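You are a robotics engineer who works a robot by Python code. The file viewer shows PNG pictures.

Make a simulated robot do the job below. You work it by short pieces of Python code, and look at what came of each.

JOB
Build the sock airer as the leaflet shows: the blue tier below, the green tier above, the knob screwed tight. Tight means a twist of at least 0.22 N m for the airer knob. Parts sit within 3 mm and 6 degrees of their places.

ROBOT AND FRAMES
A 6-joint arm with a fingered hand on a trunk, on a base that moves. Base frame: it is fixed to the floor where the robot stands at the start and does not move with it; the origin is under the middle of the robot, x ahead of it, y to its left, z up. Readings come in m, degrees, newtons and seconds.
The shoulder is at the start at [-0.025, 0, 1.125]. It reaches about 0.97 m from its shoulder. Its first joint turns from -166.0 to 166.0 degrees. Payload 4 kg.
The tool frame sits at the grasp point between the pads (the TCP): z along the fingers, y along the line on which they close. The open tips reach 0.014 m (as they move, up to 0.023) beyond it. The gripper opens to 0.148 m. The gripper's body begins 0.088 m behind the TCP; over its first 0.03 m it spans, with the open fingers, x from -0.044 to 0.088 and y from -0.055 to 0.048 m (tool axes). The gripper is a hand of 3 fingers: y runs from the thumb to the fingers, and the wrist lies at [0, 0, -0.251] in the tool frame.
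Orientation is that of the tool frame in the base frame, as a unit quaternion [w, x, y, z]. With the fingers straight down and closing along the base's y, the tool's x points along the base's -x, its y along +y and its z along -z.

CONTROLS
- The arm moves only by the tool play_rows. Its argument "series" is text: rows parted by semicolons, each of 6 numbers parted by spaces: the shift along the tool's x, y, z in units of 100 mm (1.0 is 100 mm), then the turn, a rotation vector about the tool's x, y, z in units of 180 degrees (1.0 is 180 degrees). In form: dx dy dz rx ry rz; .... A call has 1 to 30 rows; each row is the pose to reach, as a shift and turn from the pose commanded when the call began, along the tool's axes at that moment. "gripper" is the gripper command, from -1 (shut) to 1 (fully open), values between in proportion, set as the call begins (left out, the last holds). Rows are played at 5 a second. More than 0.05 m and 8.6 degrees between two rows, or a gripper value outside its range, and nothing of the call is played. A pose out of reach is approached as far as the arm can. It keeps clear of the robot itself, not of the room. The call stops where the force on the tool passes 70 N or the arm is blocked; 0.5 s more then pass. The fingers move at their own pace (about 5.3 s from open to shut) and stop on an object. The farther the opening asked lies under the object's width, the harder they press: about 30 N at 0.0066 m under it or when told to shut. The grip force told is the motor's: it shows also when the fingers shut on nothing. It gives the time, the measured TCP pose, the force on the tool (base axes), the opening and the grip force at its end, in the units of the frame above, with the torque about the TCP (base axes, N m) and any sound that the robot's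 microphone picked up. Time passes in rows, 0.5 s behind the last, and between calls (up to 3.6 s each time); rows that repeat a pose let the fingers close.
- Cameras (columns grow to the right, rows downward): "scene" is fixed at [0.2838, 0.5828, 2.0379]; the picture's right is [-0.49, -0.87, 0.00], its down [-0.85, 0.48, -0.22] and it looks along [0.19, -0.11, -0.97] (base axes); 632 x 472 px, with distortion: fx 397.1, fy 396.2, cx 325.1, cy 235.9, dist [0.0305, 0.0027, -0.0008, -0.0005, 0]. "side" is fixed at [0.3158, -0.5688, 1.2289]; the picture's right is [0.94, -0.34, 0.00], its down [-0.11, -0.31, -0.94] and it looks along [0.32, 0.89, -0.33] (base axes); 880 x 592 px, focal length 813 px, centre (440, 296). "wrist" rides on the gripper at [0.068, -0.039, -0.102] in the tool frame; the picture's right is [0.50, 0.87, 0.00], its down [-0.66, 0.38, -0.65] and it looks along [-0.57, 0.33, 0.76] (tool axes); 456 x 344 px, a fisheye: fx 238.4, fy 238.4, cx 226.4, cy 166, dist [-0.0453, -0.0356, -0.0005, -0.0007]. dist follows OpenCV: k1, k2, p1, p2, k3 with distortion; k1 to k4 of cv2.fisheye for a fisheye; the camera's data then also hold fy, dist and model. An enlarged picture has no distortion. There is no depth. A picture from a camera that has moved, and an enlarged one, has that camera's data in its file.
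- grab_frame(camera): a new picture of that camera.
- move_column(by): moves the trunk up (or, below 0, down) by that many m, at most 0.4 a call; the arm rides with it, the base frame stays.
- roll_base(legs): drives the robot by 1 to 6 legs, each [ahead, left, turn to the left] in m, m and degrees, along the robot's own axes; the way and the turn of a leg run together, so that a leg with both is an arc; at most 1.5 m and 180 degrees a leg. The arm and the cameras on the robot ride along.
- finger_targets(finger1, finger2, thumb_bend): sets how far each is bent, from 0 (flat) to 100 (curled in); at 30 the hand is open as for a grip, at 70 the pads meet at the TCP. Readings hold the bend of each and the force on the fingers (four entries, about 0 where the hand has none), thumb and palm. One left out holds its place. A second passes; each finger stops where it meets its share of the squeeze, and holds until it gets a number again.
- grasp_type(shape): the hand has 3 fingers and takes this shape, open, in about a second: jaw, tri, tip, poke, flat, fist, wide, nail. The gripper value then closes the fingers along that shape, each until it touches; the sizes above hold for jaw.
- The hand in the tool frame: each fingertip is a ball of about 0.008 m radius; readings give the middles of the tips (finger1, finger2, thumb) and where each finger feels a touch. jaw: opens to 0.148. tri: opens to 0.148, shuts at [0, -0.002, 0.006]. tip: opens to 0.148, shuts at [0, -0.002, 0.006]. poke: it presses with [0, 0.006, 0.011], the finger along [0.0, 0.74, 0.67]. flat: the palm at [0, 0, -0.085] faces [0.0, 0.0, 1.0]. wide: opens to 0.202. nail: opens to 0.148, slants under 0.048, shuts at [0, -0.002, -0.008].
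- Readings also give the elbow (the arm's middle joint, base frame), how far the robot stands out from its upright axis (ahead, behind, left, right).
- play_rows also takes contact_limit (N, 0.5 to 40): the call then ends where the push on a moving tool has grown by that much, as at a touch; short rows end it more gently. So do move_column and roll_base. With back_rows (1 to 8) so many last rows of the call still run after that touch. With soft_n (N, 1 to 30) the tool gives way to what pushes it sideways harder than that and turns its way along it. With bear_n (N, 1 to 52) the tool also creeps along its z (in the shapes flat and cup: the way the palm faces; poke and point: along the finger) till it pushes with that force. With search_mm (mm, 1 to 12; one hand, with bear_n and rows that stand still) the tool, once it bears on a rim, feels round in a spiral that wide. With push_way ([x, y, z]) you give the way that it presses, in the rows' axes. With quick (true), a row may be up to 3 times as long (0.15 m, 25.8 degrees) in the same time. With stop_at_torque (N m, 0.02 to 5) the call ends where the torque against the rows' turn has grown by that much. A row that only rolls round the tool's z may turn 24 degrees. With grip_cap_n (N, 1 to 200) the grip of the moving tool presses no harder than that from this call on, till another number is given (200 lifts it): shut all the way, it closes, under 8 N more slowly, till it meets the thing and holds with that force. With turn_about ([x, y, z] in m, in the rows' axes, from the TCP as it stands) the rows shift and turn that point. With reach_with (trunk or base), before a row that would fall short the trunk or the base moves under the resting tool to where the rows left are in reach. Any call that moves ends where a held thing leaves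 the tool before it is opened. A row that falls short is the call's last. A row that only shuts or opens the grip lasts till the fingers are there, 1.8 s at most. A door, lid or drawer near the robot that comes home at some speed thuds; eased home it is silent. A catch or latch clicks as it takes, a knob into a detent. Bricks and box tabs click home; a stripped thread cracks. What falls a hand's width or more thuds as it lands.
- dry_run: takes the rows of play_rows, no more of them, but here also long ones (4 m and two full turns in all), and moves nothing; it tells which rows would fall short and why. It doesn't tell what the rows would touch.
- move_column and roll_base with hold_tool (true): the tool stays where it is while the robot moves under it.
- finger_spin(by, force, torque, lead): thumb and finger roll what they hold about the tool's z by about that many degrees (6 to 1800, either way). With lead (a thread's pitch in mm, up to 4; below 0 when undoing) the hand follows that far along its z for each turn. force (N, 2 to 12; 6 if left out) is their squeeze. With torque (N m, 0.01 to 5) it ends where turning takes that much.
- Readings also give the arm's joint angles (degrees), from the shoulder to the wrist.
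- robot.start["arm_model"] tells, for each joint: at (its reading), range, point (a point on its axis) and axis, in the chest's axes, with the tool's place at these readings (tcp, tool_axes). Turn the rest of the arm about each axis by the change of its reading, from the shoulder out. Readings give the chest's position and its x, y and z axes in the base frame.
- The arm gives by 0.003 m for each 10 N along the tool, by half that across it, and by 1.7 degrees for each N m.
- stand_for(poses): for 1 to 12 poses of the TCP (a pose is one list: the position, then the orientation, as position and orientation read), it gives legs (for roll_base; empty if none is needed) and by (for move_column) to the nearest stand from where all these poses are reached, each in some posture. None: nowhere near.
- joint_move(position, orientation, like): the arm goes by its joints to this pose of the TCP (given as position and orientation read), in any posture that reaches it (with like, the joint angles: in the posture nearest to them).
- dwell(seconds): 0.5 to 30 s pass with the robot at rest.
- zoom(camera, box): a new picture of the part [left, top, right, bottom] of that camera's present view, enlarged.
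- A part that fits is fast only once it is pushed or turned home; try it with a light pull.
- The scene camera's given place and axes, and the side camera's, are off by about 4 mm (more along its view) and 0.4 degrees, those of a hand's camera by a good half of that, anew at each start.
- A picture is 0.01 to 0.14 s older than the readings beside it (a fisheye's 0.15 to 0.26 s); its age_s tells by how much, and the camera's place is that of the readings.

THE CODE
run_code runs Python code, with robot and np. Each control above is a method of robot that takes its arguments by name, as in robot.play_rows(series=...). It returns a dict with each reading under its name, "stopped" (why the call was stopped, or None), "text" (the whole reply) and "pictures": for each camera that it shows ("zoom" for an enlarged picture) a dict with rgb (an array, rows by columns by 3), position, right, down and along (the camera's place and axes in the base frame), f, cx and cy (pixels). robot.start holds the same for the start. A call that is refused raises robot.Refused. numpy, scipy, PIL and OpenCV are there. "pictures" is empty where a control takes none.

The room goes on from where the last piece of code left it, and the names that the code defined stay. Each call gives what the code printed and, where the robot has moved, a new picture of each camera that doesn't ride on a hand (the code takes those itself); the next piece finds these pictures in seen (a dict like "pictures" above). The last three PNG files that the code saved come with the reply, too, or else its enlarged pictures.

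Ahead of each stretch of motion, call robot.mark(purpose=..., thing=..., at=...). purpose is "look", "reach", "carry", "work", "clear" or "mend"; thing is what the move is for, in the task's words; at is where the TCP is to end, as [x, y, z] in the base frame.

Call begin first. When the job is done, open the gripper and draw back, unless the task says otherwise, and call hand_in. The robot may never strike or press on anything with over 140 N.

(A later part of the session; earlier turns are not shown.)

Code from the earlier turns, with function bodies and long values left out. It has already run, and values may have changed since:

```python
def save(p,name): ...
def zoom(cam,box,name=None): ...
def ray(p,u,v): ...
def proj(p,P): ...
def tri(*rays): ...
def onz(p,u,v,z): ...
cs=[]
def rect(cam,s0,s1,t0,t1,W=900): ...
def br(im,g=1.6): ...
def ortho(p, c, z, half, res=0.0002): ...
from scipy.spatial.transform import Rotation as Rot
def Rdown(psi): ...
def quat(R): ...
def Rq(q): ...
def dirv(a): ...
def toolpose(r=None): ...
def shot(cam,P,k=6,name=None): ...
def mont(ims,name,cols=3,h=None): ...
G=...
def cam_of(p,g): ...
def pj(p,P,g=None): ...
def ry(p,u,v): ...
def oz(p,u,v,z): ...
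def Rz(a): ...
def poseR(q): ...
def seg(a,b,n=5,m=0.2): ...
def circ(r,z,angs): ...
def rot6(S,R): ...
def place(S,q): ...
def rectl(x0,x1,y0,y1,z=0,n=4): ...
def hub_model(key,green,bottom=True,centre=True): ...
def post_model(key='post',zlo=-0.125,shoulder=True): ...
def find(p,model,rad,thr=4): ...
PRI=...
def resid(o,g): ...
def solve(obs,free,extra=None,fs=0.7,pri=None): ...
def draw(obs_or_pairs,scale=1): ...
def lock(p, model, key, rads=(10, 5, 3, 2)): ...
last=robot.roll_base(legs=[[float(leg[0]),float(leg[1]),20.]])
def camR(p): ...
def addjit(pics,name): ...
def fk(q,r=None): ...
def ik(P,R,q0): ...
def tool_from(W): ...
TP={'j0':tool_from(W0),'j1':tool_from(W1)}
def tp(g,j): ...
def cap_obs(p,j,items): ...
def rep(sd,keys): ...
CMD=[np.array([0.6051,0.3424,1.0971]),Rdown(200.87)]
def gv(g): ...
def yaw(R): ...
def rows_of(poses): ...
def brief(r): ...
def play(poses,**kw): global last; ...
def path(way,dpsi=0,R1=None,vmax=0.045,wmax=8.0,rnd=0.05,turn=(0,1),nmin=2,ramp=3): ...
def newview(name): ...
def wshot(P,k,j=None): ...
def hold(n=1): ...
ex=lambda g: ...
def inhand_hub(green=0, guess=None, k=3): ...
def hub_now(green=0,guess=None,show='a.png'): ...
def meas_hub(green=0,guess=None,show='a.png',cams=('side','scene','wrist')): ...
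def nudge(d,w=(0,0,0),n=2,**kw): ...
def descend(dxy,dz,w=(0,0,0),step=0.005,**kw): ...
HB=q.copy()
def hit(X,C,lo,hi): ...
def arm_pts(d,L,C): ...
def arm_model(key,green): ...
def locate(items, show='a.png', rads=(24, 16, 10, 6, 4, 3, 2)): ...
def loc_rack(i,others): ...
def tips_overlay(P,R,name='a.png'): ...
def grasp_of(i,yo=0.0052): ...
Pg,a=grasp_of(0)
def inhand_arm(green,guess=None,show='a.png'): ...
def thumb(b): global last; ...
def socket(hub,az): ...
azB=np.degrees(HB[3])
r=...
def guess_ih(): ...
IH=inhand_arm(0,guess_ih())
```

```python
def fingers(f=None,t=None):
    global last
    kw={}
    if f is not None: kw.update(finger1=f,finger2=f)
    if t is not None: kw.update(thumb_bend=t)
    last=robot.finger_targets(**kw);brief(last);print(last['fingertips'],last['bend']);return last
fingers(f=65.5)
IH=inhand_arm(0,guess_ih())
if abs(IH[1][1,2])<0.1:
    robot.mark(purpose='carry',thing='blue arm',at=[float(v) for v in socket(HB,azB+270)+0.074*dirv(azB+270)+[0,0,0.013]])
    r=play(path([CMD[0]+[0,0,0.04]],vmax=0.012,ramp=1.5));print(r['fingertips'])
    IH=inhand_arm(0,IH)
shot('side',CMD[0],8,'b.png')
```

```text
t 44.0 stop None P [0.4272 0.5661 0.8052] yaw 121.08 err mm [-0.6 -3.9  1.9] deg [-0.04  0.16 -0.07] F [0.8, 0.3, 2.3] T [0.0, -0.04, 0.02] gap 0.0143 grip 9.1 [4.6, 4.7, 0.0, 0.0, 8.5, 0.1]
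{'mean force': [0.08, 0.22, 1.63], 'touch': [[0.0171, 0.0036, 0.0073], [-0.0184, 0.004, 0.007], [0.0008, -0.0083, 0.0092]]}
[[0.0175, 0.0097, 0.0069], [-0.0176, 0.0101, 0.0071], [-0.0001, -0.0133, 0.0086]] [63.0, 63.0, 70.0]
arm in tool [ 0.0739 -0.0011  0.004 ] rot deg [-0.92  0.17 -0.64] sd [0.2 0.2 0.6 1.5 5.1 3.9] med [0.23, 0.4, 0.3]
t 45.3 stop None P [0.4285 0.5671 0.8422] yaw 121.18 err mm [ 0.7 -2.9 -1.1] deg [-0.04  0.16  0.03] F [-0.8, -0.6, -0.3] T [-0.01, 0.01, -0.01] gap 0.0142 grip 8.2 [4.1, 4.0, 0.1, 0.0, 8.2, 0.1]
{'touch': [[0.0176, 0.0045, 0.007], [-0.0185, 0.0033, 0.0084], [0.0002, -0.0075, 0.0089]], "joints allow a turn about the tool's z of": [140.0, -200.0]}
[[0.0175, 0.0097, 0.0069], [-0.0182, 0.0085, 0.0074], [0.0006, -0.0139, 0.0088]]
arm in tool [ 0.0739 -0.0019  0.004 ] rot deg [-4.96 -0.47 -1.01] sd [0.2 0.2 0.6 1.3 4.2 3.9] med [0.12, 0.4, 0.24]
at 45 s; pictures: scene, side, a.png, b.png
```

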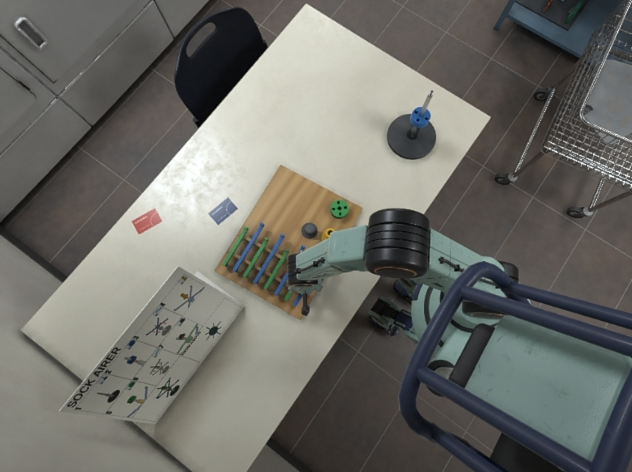

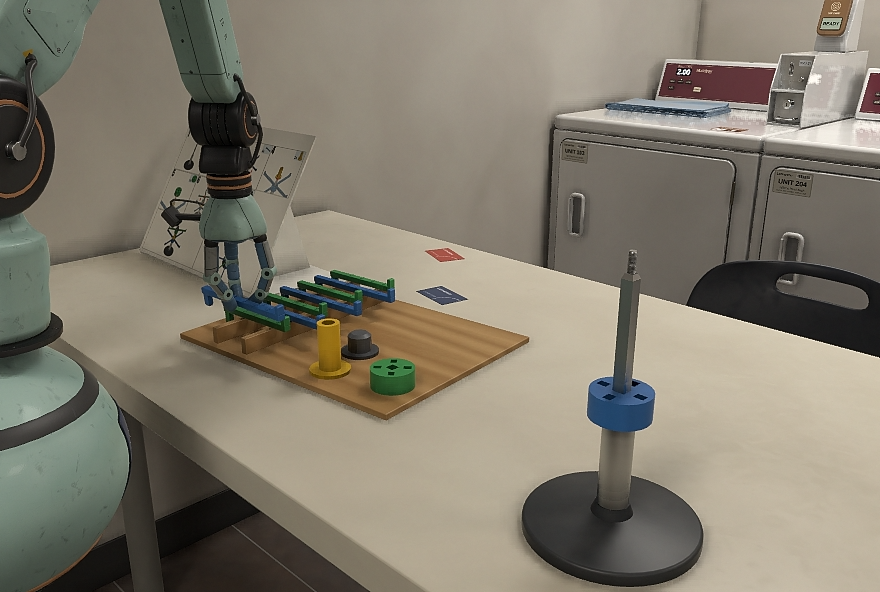

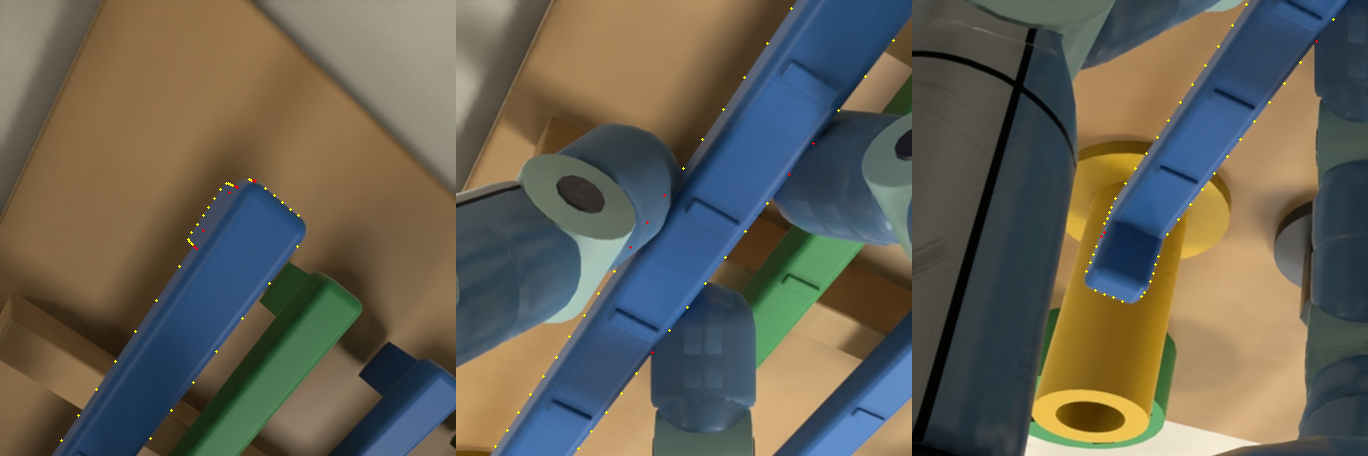

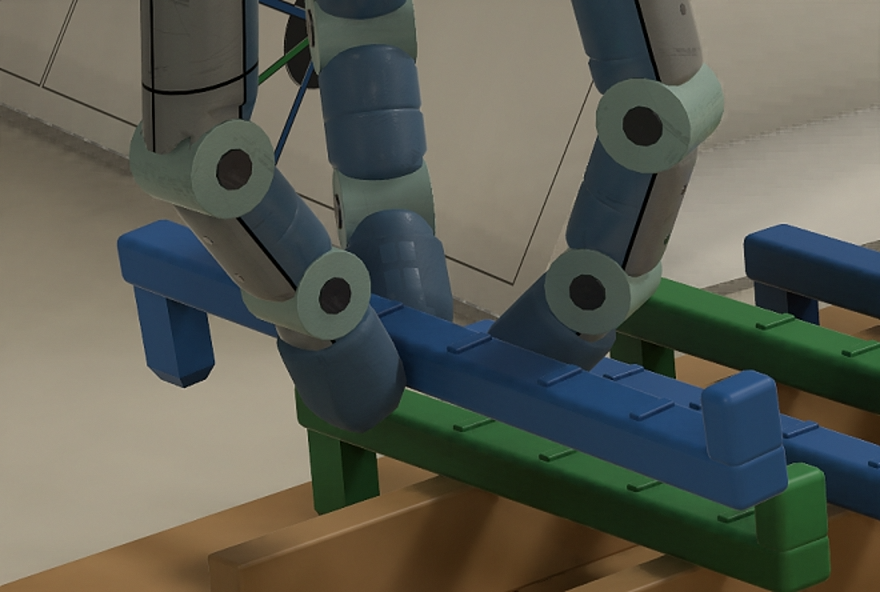

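```python
def hand_spheres(rt=0.022):
    S=[]
    for a in(30,150,270):
        e=dirv(a)
        for (r0,z0),(r1,z1) in(((rt,.009),(rt+.016,-.009)),((rt+.016,-.009),(rt*.4+.048,-.037)),((rt*.4+.048,-.037),(.038,-.085))):
            for f in np.linspace(0,1,5): S.append(np.r_[e*(r0+(r1-r0)*f)+[0,0,z0+(z1-z0)*f],0.012])
    for z in(-.095,-.11,-.13,-.16,-.19,-.22):
        for a in range(0,360,20): S.append(np.r_[dirv(a)*.04+[0,0,z],.012])
    for a in range(0,360,60): S.append(np.r_[dirv(a)*.018+[0,0,-.095],.012])
    for r_,z in((.06,-.113),(.08,-.108),(.09,-.118)): S.append(np.r_[dirv(-30)*r_+[0,0,z],.016])
    return np.array(S)
def held_arm(IH,green):
    L=G['armL'][green];pts=[(x,0,-.005) for x in np.linspace(-L+.005,0,18)]+[(0,0,-.015),(0,0,-.025),(-L+.004,0,.007)]
    return np.hstack([np.array(pts)@IH[1].T+IH[0],np.full((len(pts),1),.007)])
PLACED=[]
TRAY={'gh':(0.5919,0.3583,0.030,0.793),'ye':(0.527,0.431,0.027,0.837),'kn':(0.578,0.48,0.027,0.80)}
def clearance(pl,held=None,rt=0.022,skip=0):
    S=hand_spheres(rt) if held is None else np.vstack([hand_spheres(rt),held])
    seq=[tuple(CMD)]+list(pl);out={}
    def cyl(X,x,y,r,zt):
        dr=np.hypot(X[:,0]-x,X[:,1]-y)-r;dz=X[:,2]-zt
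        return np.where((dr>0)&(dz>0),np.hypot(dr,dz),np.maximum(dr,dz))
    def sg(X,a,b):
        t=np.clip((X-a)@(b-a)/((b-a)@(b-a)),0,1);return np.linalg.norm(X-a-t[:,None]*(b-a),axis=1)
    for i in range(skip,len(seq)-1):
        for f in(.25,.5,.75,1):
            P=seq[i][0]*(1-f)+seq[i+1][0]*f;R=seq[i][1]*(1-f)+seq[i+1][1]*f;X=S[:,:3]@R.T+P
            D={'post':cyl(X,*G['post'][:2],0.007,1.034),'rack':np.where((X[:,1]>0.46),X[:,2]-0.813,1),'leaflet':np.minimum(sg(X,cs[1],cs[2]),sg(X,cs[1],np.array([0.68,0.87,0.76])))}
            for k,v in TRAY.items(): D[k]=cyl(X,*v)
            for k,(a,b) in enumerate(PLACED): D['arm%d'%k]=np.minimum(sg(X,a,b),sg(X,b,b+[0,0,.014]))-0.007
            for k,d in D.items():
                m=(d-S[:,3]).min()
                if m<out.get(k,(9,))[0]: out[k]=(round(float(m),3),i)
    return {k:v for k,v in out.items() if v[0]<0.06}
def tool_for(hub,az,IH,hover):
    R=Rz(np.radians(az+180))@IH[1].T;return socket(hub,az)+[0,0,0.010+hover]-R@IH[0],R
az=azB+270
Pt,Rt=tool_for(HB,az,IH,0.030)
out=0.03*dirv(az)
pl=path([CMD[0]+[0.02,-0.02,0.10],(0.66,0.12,1.105),np.r_[(Pt+out*1.5)[:2],1.105],Pt+out+[0,0,0.04],Pt],dpsi=az-180-yaw(CMD[1]),R1=Rt,rnd=0.05,vmax=0.04)
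print(len(pl),clearance(pl,held_arm(IH,0)))
```

```text
29 {'post': (0.006, 28), 'rack': (-0.004, 0), 'ye': (0.044, 1)}
at 45 s; pictures: none, as the robot has not moved
```

```python
pl=path([CMD[0]+[0.01,-0.01,0.09],(0.66,0.12,1.105),np.r_[(Pt+out*1.5)[:2],1.105],Pt+out+[0,0,0.04],Pt+out*0.06],dpsi=az-180-yaw(CMD[1]),R1=Rt,rnd=0.06,vmax=0.046)
print(len(pl),clearance(pl,held_arm(IH,0)))
r=play(pl)
G['HB']=HB.copy()
def meas_arm(green,az,hubkey,show='a.png',quiet=False):
    global IH
    IH=inhand_arm(green,IH,show=None)
    W=robot.grab_frame(camera='wrist')['pictures']['wrist'];TP['jt']=tool_from(W)
    hub=G[hubkey];mh=hub_model(hubkey,green,centre=False);m=arm_model('ta',green)
    G['jt']=np.zeros(6);PRI['jt']=(np.zeros(6),np.array([.0015]*3+[.003]*3))
    ph=wshot(hub[:3]+0.008*dirv(az),3.6,'jt')
    for rad in(20,14,10,6,4,3,2):
        oh=find(ph,mh,rad);solve([oh],['jt'],fs=rad/4,pri={'jt':(np.zeros(6),PRI['jt'][1]/max(1,rad/3))})
    P,R=tp(G,'jt');Ra=R@IH[1];a=np.radians(yaw(Ra));rv=Rot.from_matrix(Rz(-a)@Ra).as_rotvec();G['ta']=np.r_[P+R@IH[0],a,rv[:2]]
    q=G['ta'].copy();L=G['armL'][green];ex_=Ra[:,0]
    wp=[ph,wshot(q[:3]-0.07*ex_,4,'jt'),wshot(q[:3]-(L-.027)*ex_,4.5,'jt')]
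    fp=[shot('side',q[:3]-0.02*ex_-[0,0,.02]),shot('side',q[:3]-(L-.03)*ex_),shot('scene',q[:3]-.07*ex_)]
    for rad in(8,5,3,2):
        ob=[find(ph,mh,2)]+[find(p,m,min(rad,3)) for p in wp]+[find(p,m,rad if p['cam']=='side' else min(rad,3)) for p in fp];ob=[o for o in ob if o['ok'].sum()>2]
        sd=solve(ob,['ta','jt'],fs=max(.6,rad/4))
    q=G['ta'].copy();Ra=poseR(q);tip=q[:3]+Ra@[0,0,-0.030];Rd=Rz(np.radians(az+180))
    e=tip-socket(hub,az);w=Rot.from_matrix(Rd@Ra.T).as_rotvec()
    print('peg tip - socket (in, side, up) mm',np.round(Rd.T@e*1e3,2),'rot err deg',np.round(-np.degrees(Rd.T@w),2),'sd',np.round(sd['ta']*1e3,1),'med',[round(float(np.median(np.abs(resid(o,G)))),2) for o in ob])
    if show:
        ims=draw(ob);mont([ims[3],ims[0],ims[4],ims[-1]],show,2)
    return e,w,tip
if r['stopped'] is None: e,w,tip=meas_arm(0,az,'HB')
```

```text
25 {'post': (0.007, 24), 'rack': (-0.004, 0), 'ye': (0.046, 0)}
t 50.7 stop None P [ 0.7425 -0.085   0.9479] yaw 115.46 err mm [-0.3 -2.9  0.1] deg [-0.42 -0.15 -0.09] F [-0.3, -0.7, -0.4] T [0.04, 0.0, 0.01] gap 0.0142 grip 7.7 [4.1, 3.9, 0.0, 0.0, 8.0, 0.0]
{'touch': [[0.0171, 0.0037, 0.0073], [-0.0185, 0.0027, 0.0086], [0.0001, -0.0087, 0.0089]], "joints allow a turn about the tool's z of": [220.0, -120.0]}
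arm in tool [ 0.0739 -0.002   0.0039] rot deg [-5.78 -0.52 -1.03] sd [0.1 0.1 0.6 1.1 5.2 4. ] med [0.28, 0.29, 0.19]
peg tip - socket (in, side, up) mm [-3.01  0.21 10.68] rot err deg [-0.58  0.02  0.09] sd [0.1 0.1 0.1 1.  4.  0.5] med [0.31, 0.34, 0.42, 0.41, 0.33, 0.62, 0.37]
at 51 s; pictures: scene, side, a.png
```

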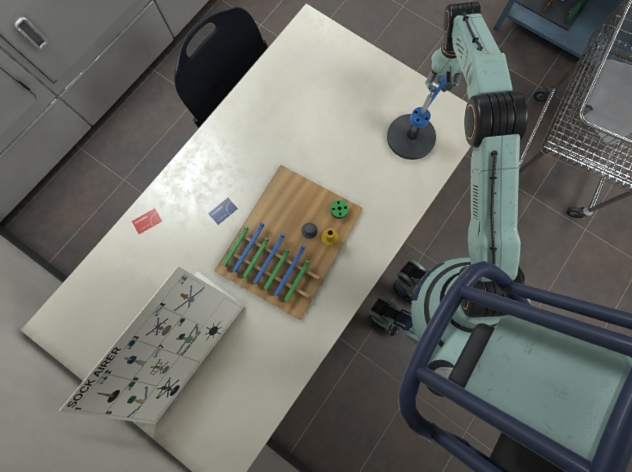

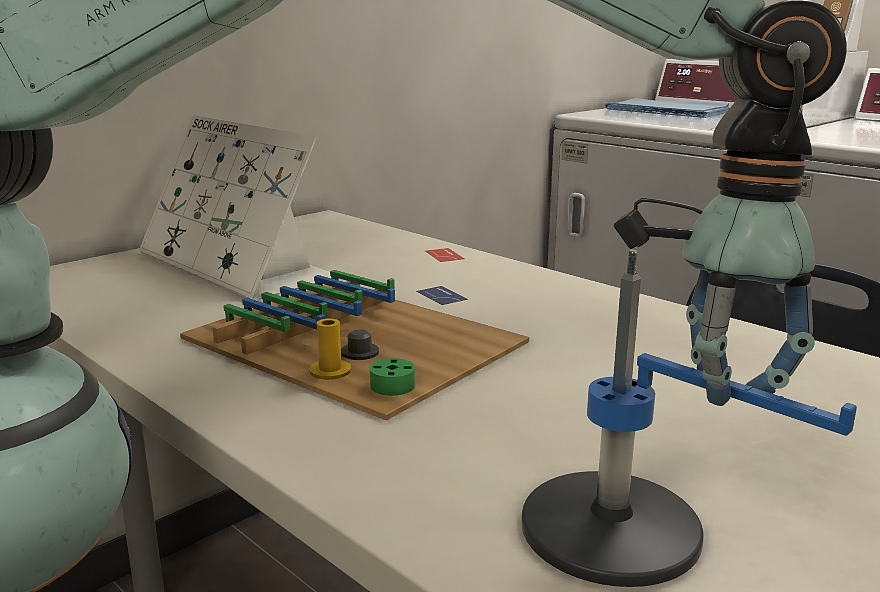

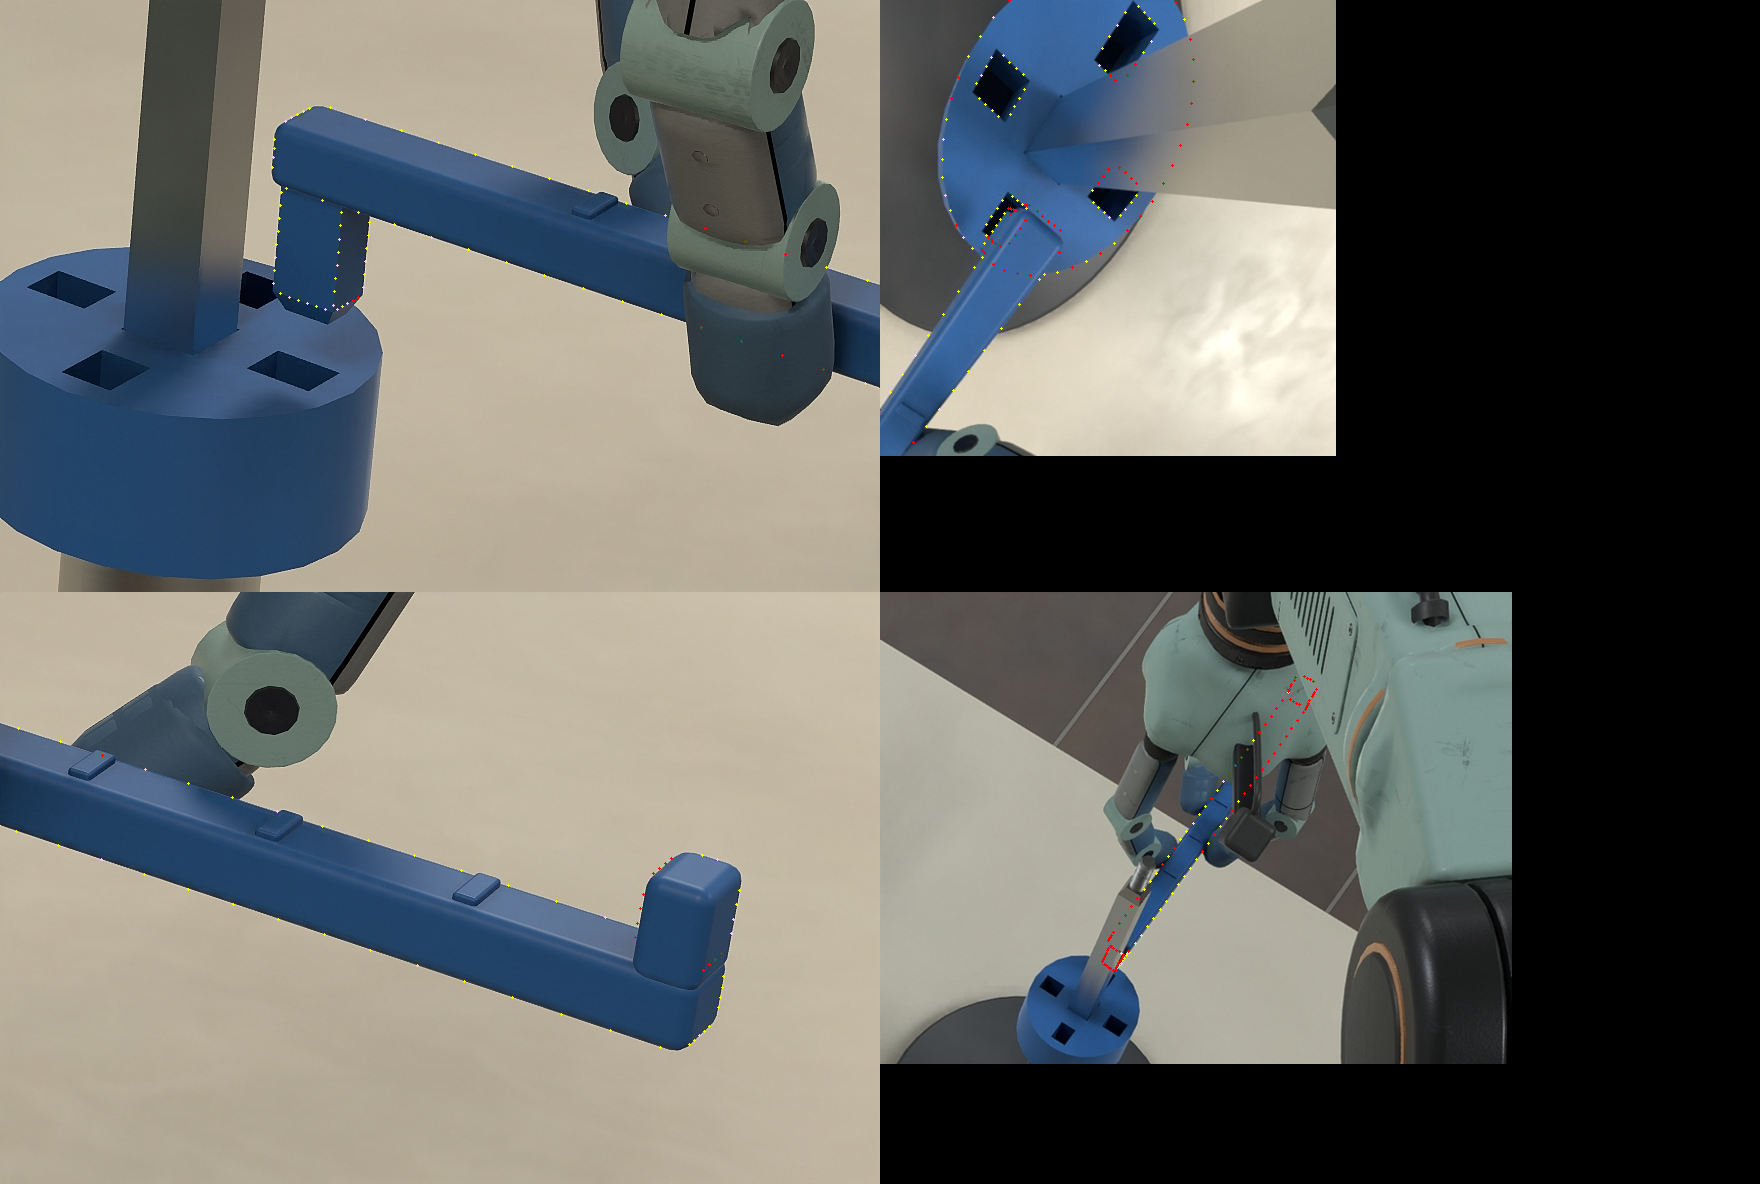

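```python
import inspect
def align(e,w,tip,to,step=0.005,**kw):
    P0,R0=CMD;dR=Rot.from_rotvec(w).as_matrix();Pt=tp(G,'jt')[0]
    d=(dR@(Pt-tip)+tip-Pt)-np.r_[e[:2],0];dz=to-e[2]
    n=max(1,int(np.ceil(abs(dz)/step)))
    return play([(P0+d+[0,0,dz*f],dR@R0) for f in np.linspace(1/n,1,n)],**kw)
r=align(e,w,tip,0.002,contact_limit=4)
e,w,tip=meas_arm(0,az,'HB');print(G['jt'])
```

```text
t 51.6 stop None P [ 0.7416 -0.0824  0.9391] yaw 115.63 err mm [-0.4 -3.3  0. ] deg [-0.09  0.34  0.16] F [0.2, -0.4, -0.1] T [0.01, 0.01, -0.02] gap 0.0142 grip 8.3 [4.1, 4.0, 0.1, 0.1, 8.1, 0.1]
{'touch': [[0.0168, 0.0042, 0.0059], [-0.0188, 0.0028, 0.0078], [0.0005, -0.0081, 0.0086]], "joints allow a turn about the tool's z of": [220.0, -120.0]}
arm in tool [ 0.0739 -0.0019  0.0044] rot deg [-5.69 -0.35 -1.08] sd [0.1 0.2 0.7 1.3 5.1 4.9] med [0.42, 0.27, 0.2]
peg tip - socket (in, side, up) mm [ 0.79 -0.79  3.04] rot err deg [ 0.18 -0.35  0.12] sd [0.1 0.1 0.1 1.  3.9 0.5] med [0.2, 0.25, 0.36, 0.26, 0.34, 0.64, 0.53]
[ 0.0018  0.0023 -0.0004  0.0016  0.0016  0.0018]
at 52 s; pictures: scene, side, a.png
```

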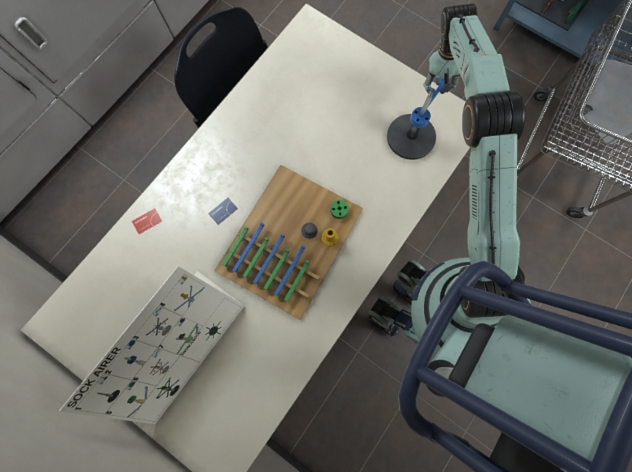

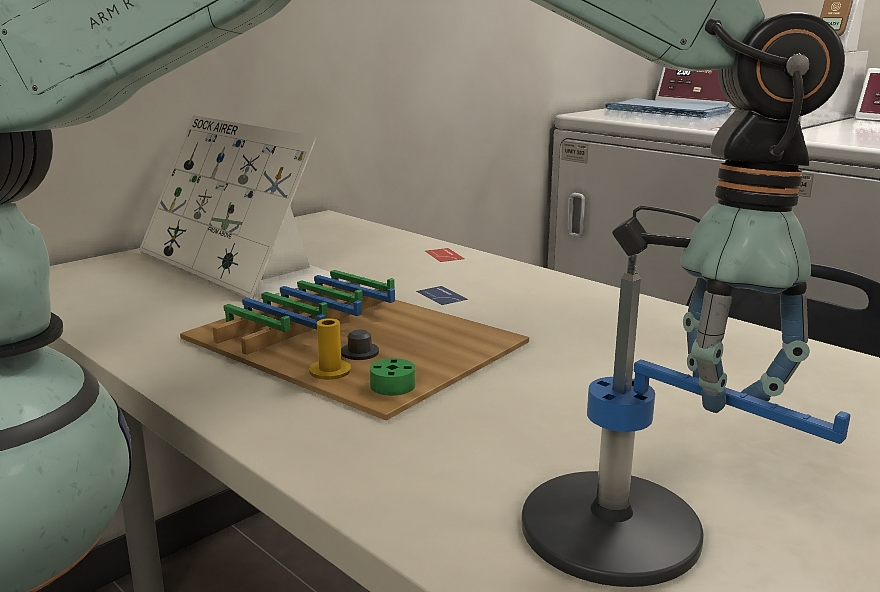

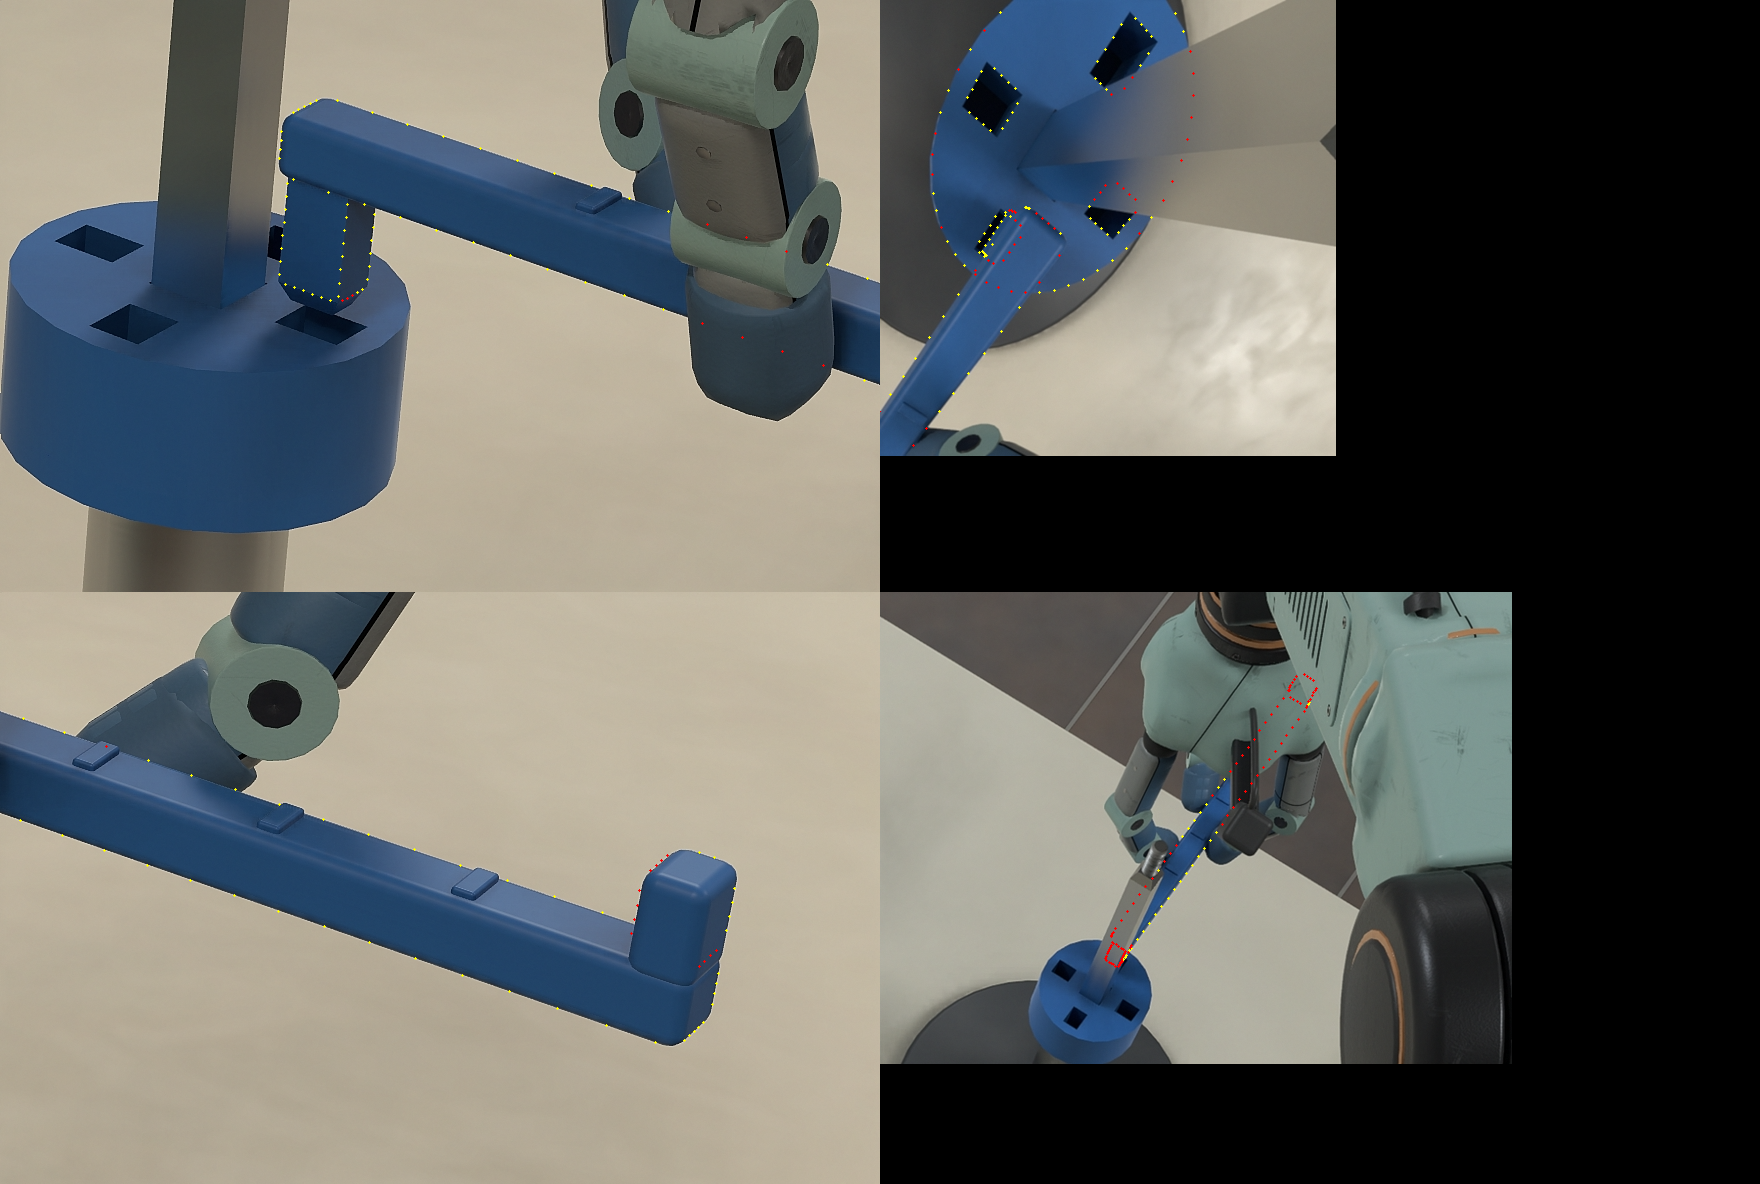

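```python
r=align(e*[.8,.8,1],w*0,tip,-0.009,step=0.003,contact_limit=4)
e,w,tip=meas_arm(0,az,'HB');print(G['jt'])
```

```text
t 52.9 stop None P [ 0.7418 -0.0841  0.9273] yaw 115.63 err mm [ 0.1 -4.1  0.3] deg [-0.18  0.4   0.17] F [0.4, 0.3, -0.3] T [-0.03, -0.01, 0.06] gap 0.0142 grip 8.6 [4.2, 4.1, 0.0, 0.0, 8.1, 0.0]
{'touch': [[0.017, 0.0036, 0.0067], [-0.0183, 0.0037, 0.0083], [0.0005, -0.0075, 0.0087]], "joints allow a turn about the tool's z of": [220.0, -120.0]}
arm in tool [ 0.0739 -0.002   0.0038] rot deg [-6.14 -0.6  -1.09] sd [0.1 0.1 0.6 1.  6.3 4. ] med [0.25, 0.12, 0.1]
peg tip - socket (in, side, up) mm [ 0.04  0.37 -8.73] rot err deg [ 0.38 -0.41  0.02] sd [0.1 0.1 0.1 0.9 5.4 0.6] med [0.21, 0.3, 0.42, 0.2, 0.43, 0.47, 0.63]
[-0.      0.0008  0.      0.0029  0.0011  0.0013]
at 53 s; pictures: scene, side, a.png
```

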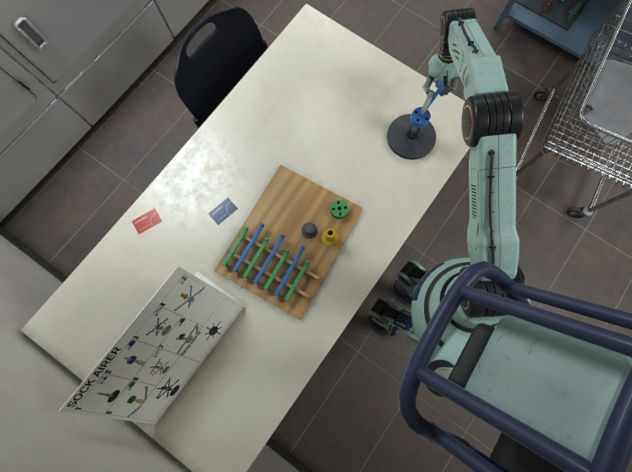

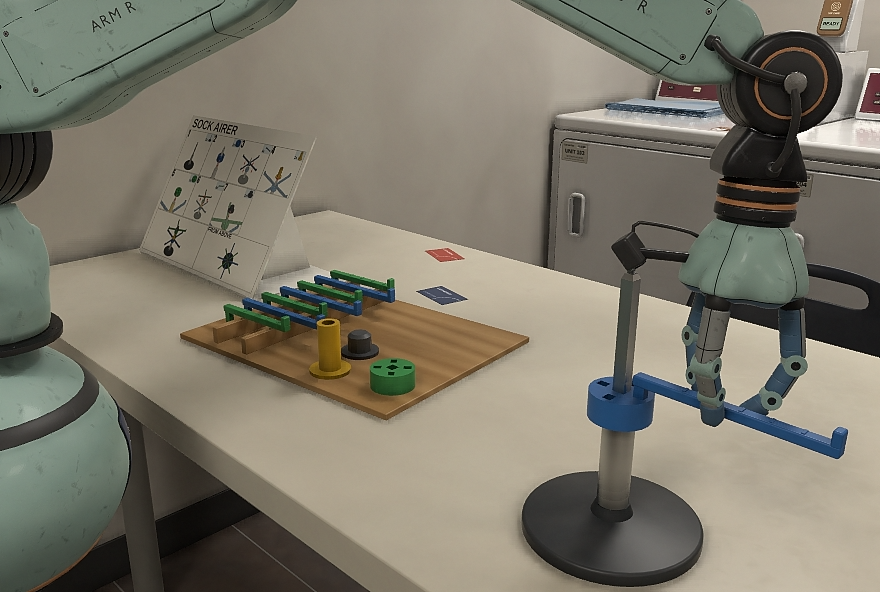

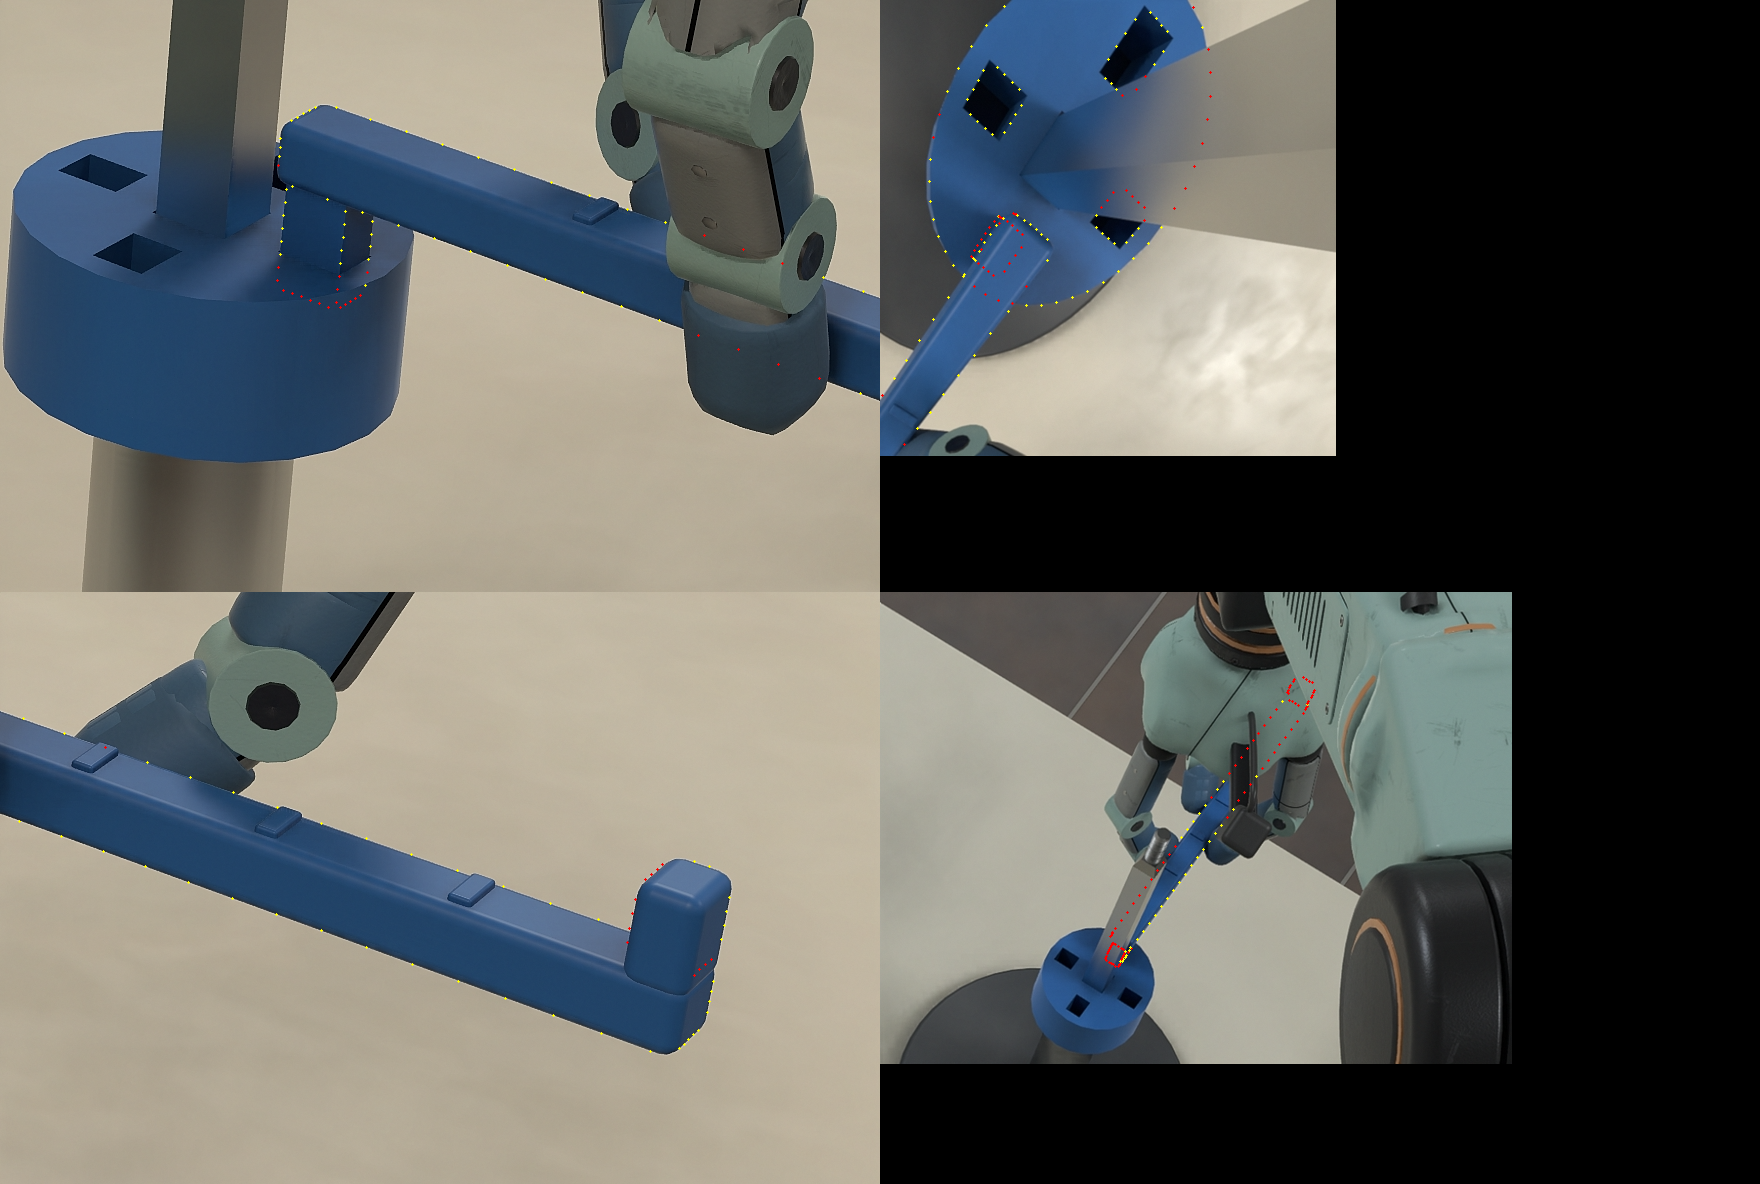

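```python
r=align(e*[0,0,1],w*0,tip,-0.021,step=0.003,contact_limit=4)
e,w,tip=meas_arm(0,az,'HB');print(G['jt'])
```

```text
t 54.4 stop None P [ 0.7407 -0.0829  0.916 ] yaw 115.63 err mm [-1.  -2.9  1.3] deg [-0.18  0.4   0.17] F [-0.1, 0.3, -0.3] T [0.0, 0.02, 0.0] gap 0.0142 grip 8.4 [4.1, 4.1, 0.1, 0.0, 8.3, 0.0]
{'touch': [[0.0166, 0.0044, 0.0068], [-0.0181, 0.0032, 0.0085], [0.0008, -0.0094, 0.0088]], "joints allow a turn about the tool's z of": [220.0, -120.0]}
arm in tool [ 0.0738 -0.0018  0.0035] rot deg [-6.54 -0.84 -1.33] sd [0.2 0.1 0.7 1.2 6.9 4.8] med [0.28, 0.15, 0.14]
peg tip - socket (in, side, up) mm [ -0.12   0.2  -20.01] rot err deg [-0.14 -0.74 -0.1 ] sd [0.1 0.1 0.1 1.  5.3 0.6] med [0.27, 0.25, 0.29, 0.14, 0.49, 0.71, 0.45]
[0.001  0.0013 0.0003 0.0005 0.0007 0.0034]
at 54 s; pictures: scene, side, a.png
```

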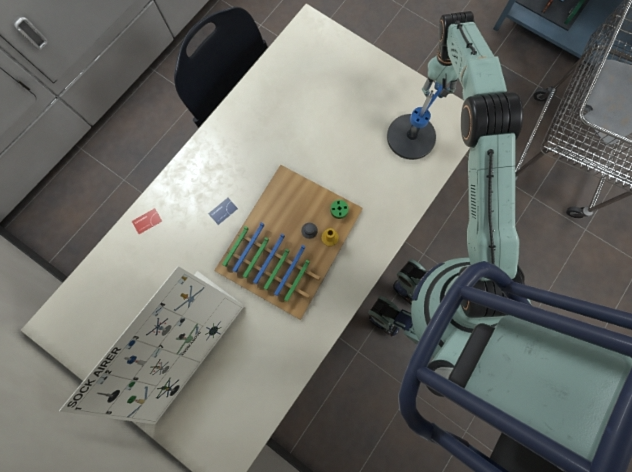

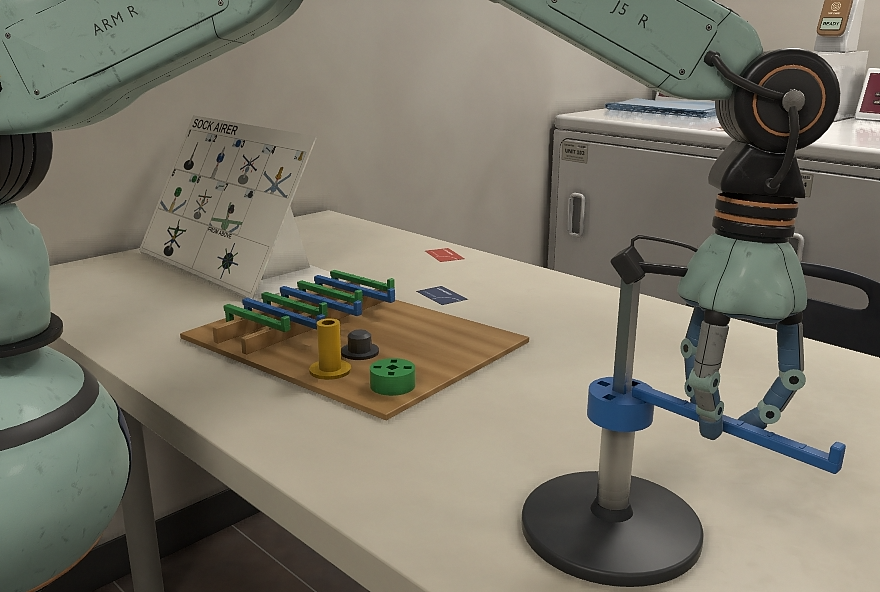

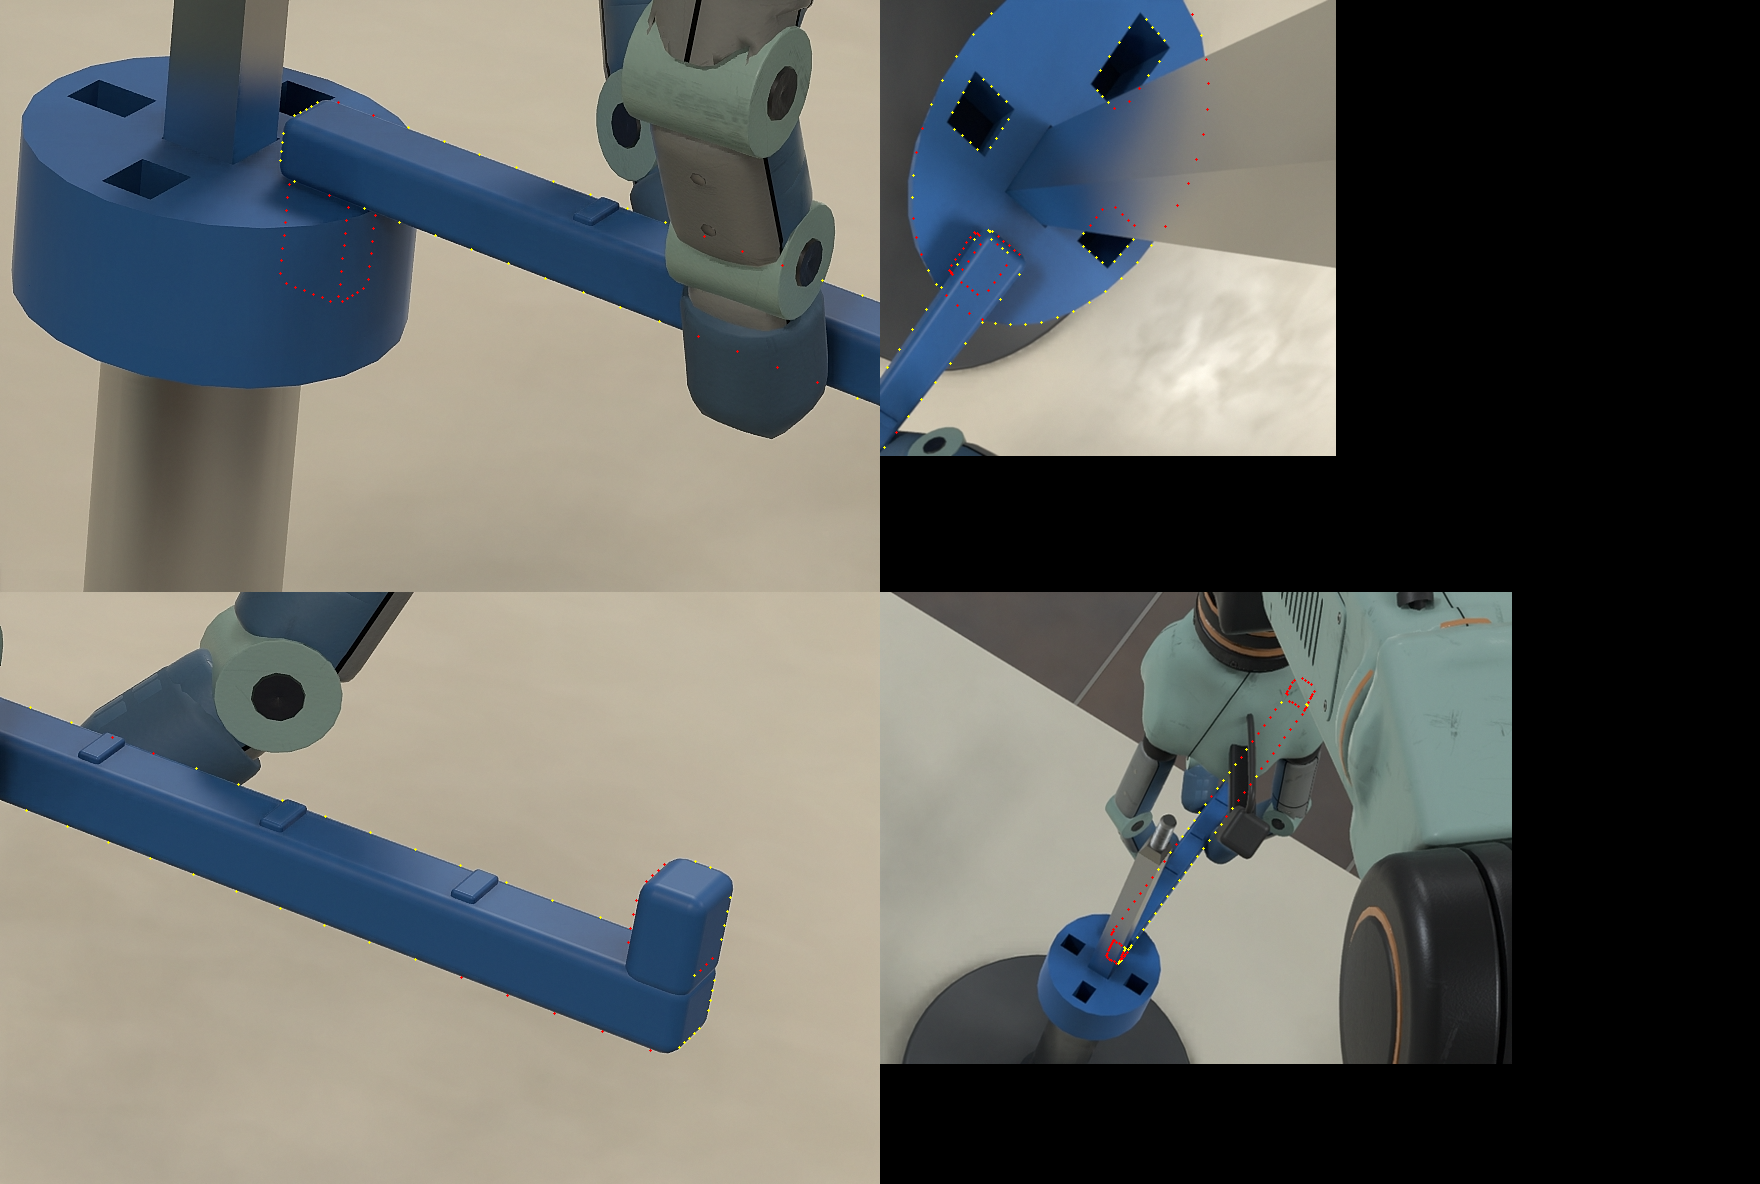

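```python
def release_arm(az,thing,gap=0.028,up=0.03):
    P0,R0=CMD;y=R0[:,1].copy();y[2]=0
    end=P0+0.004*y+[0,0,up]+0.006*dirv(az)
    robot.mark(purpose='clear',thing=thing,at=[float(v) for v in end])
    rows=[P0+0.001*y,P0+0.003*y,P0+0.004*y+[0,0,0.001],P0+0.004*y+[0,0,0.008],P0+0.004*y+[0,0,0.02]+0.003*dirv(az),end]
    return play([(p,R0) for p in rows],gripper=gv(gap))
def fit_fixed(k,green,rads=(8,6,4,3,2),show=None,flat=None):
    m=arm_model(k,green);q=G[k];ex_=poseR(q)[:,0];L=G['armL'][green];keep=q.copy()
    if flat is None: pics=[shot('side',q[:3]-0.03*ex_),shot('side',q[:3]-(L-.03)*ex_),shot('scene',q[:3]-.07*ex_)]
    else: pics=[shot('side',q[:3]-0.07*ex_),shot('scene',q[:3]-.07*ex_)]
    sg=np.array([.003,.003,.003,.03,.03,.03])[:len(q)]
    for rad in rads:
        ob=[find(p,m,rad) for p in pics];ob=[o for o in ob if o['ok'].sum()>2]
        solve(ob,[k],fs=rad/4,pri={k:(keep,sg/max(1,rad/2))},extra=(lambda g:[(g[k][2]-flat)/.0001]) if flat else None)
    if show: mont(draw(ob),show,2)
    return [round(float(np.median(np.abs(resid(o,G)))),2) for o in ob]
def check_placed(hub,az,green,show=None):
    G['tp']=np.r_[socket(hub,az)+[0,0,.010],np.radians(az+180),0,-0.015]
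    med=fit_fixed('tp',green,(10,7,5,3,2),show);q=G['tp'];Rd=Rz(np.radians(az+180))
    print('placed: off mm',np.round(Rd.T@(q[:3]-socket(hub,az)-[0,0,.010])*1e3,2),'yaw,roll,pitch',np.round(np.degrees(q[3:])-[az+180,0,0],2),med)
release_arm(az,'blue arm')
check_placed(HB,az,0,'a.png')
PLACED.append((socket(HB,az)+[0,0,.005],socket(HB,az)+[0,0,.005]+0.166*dirv(az)))
for i in(1,2,3):
    old=G['a%d'%i].copy();med=fit_fixed('a%d'%i,i%2,flat=0.8002);print(i,np.round((G['a%d'%i]-old)*1e3,1),med)
```

```text
t 56.0 stop None P [ 0.7481 -0.0876  0.9473] yaw 115.79 err mm [ 0.3 -3.9  2.6] deg [-0.14  0.25  0.33] F [-1.3, 0.2, 0.5] T [-0.04, -0.01, 0.04] gap 0.0277 grip 0.0 [0.0, 0.0, 0.0, 0.1, 0.0, 0.0]
{"joints allow a turn about the tool's z of": [220.0, -120.0]}
placed: off mm [ 0.56 -0.43 -1.08] yaw,roll,pitch [-0.51 -2.13 -0.2 ] [0.56, 0.31, 0.27]
1 [ 2.   1.2  0.1 -2.3] [0.23, 0.39]
2 [ 0.  -0.1  0.1  0.4] [0.33, 0.29]
3 [ 0.  -0.1  0.1  0.7] [0.3, 0.37]
at 56 s; pictures: scene, side, a.png
```

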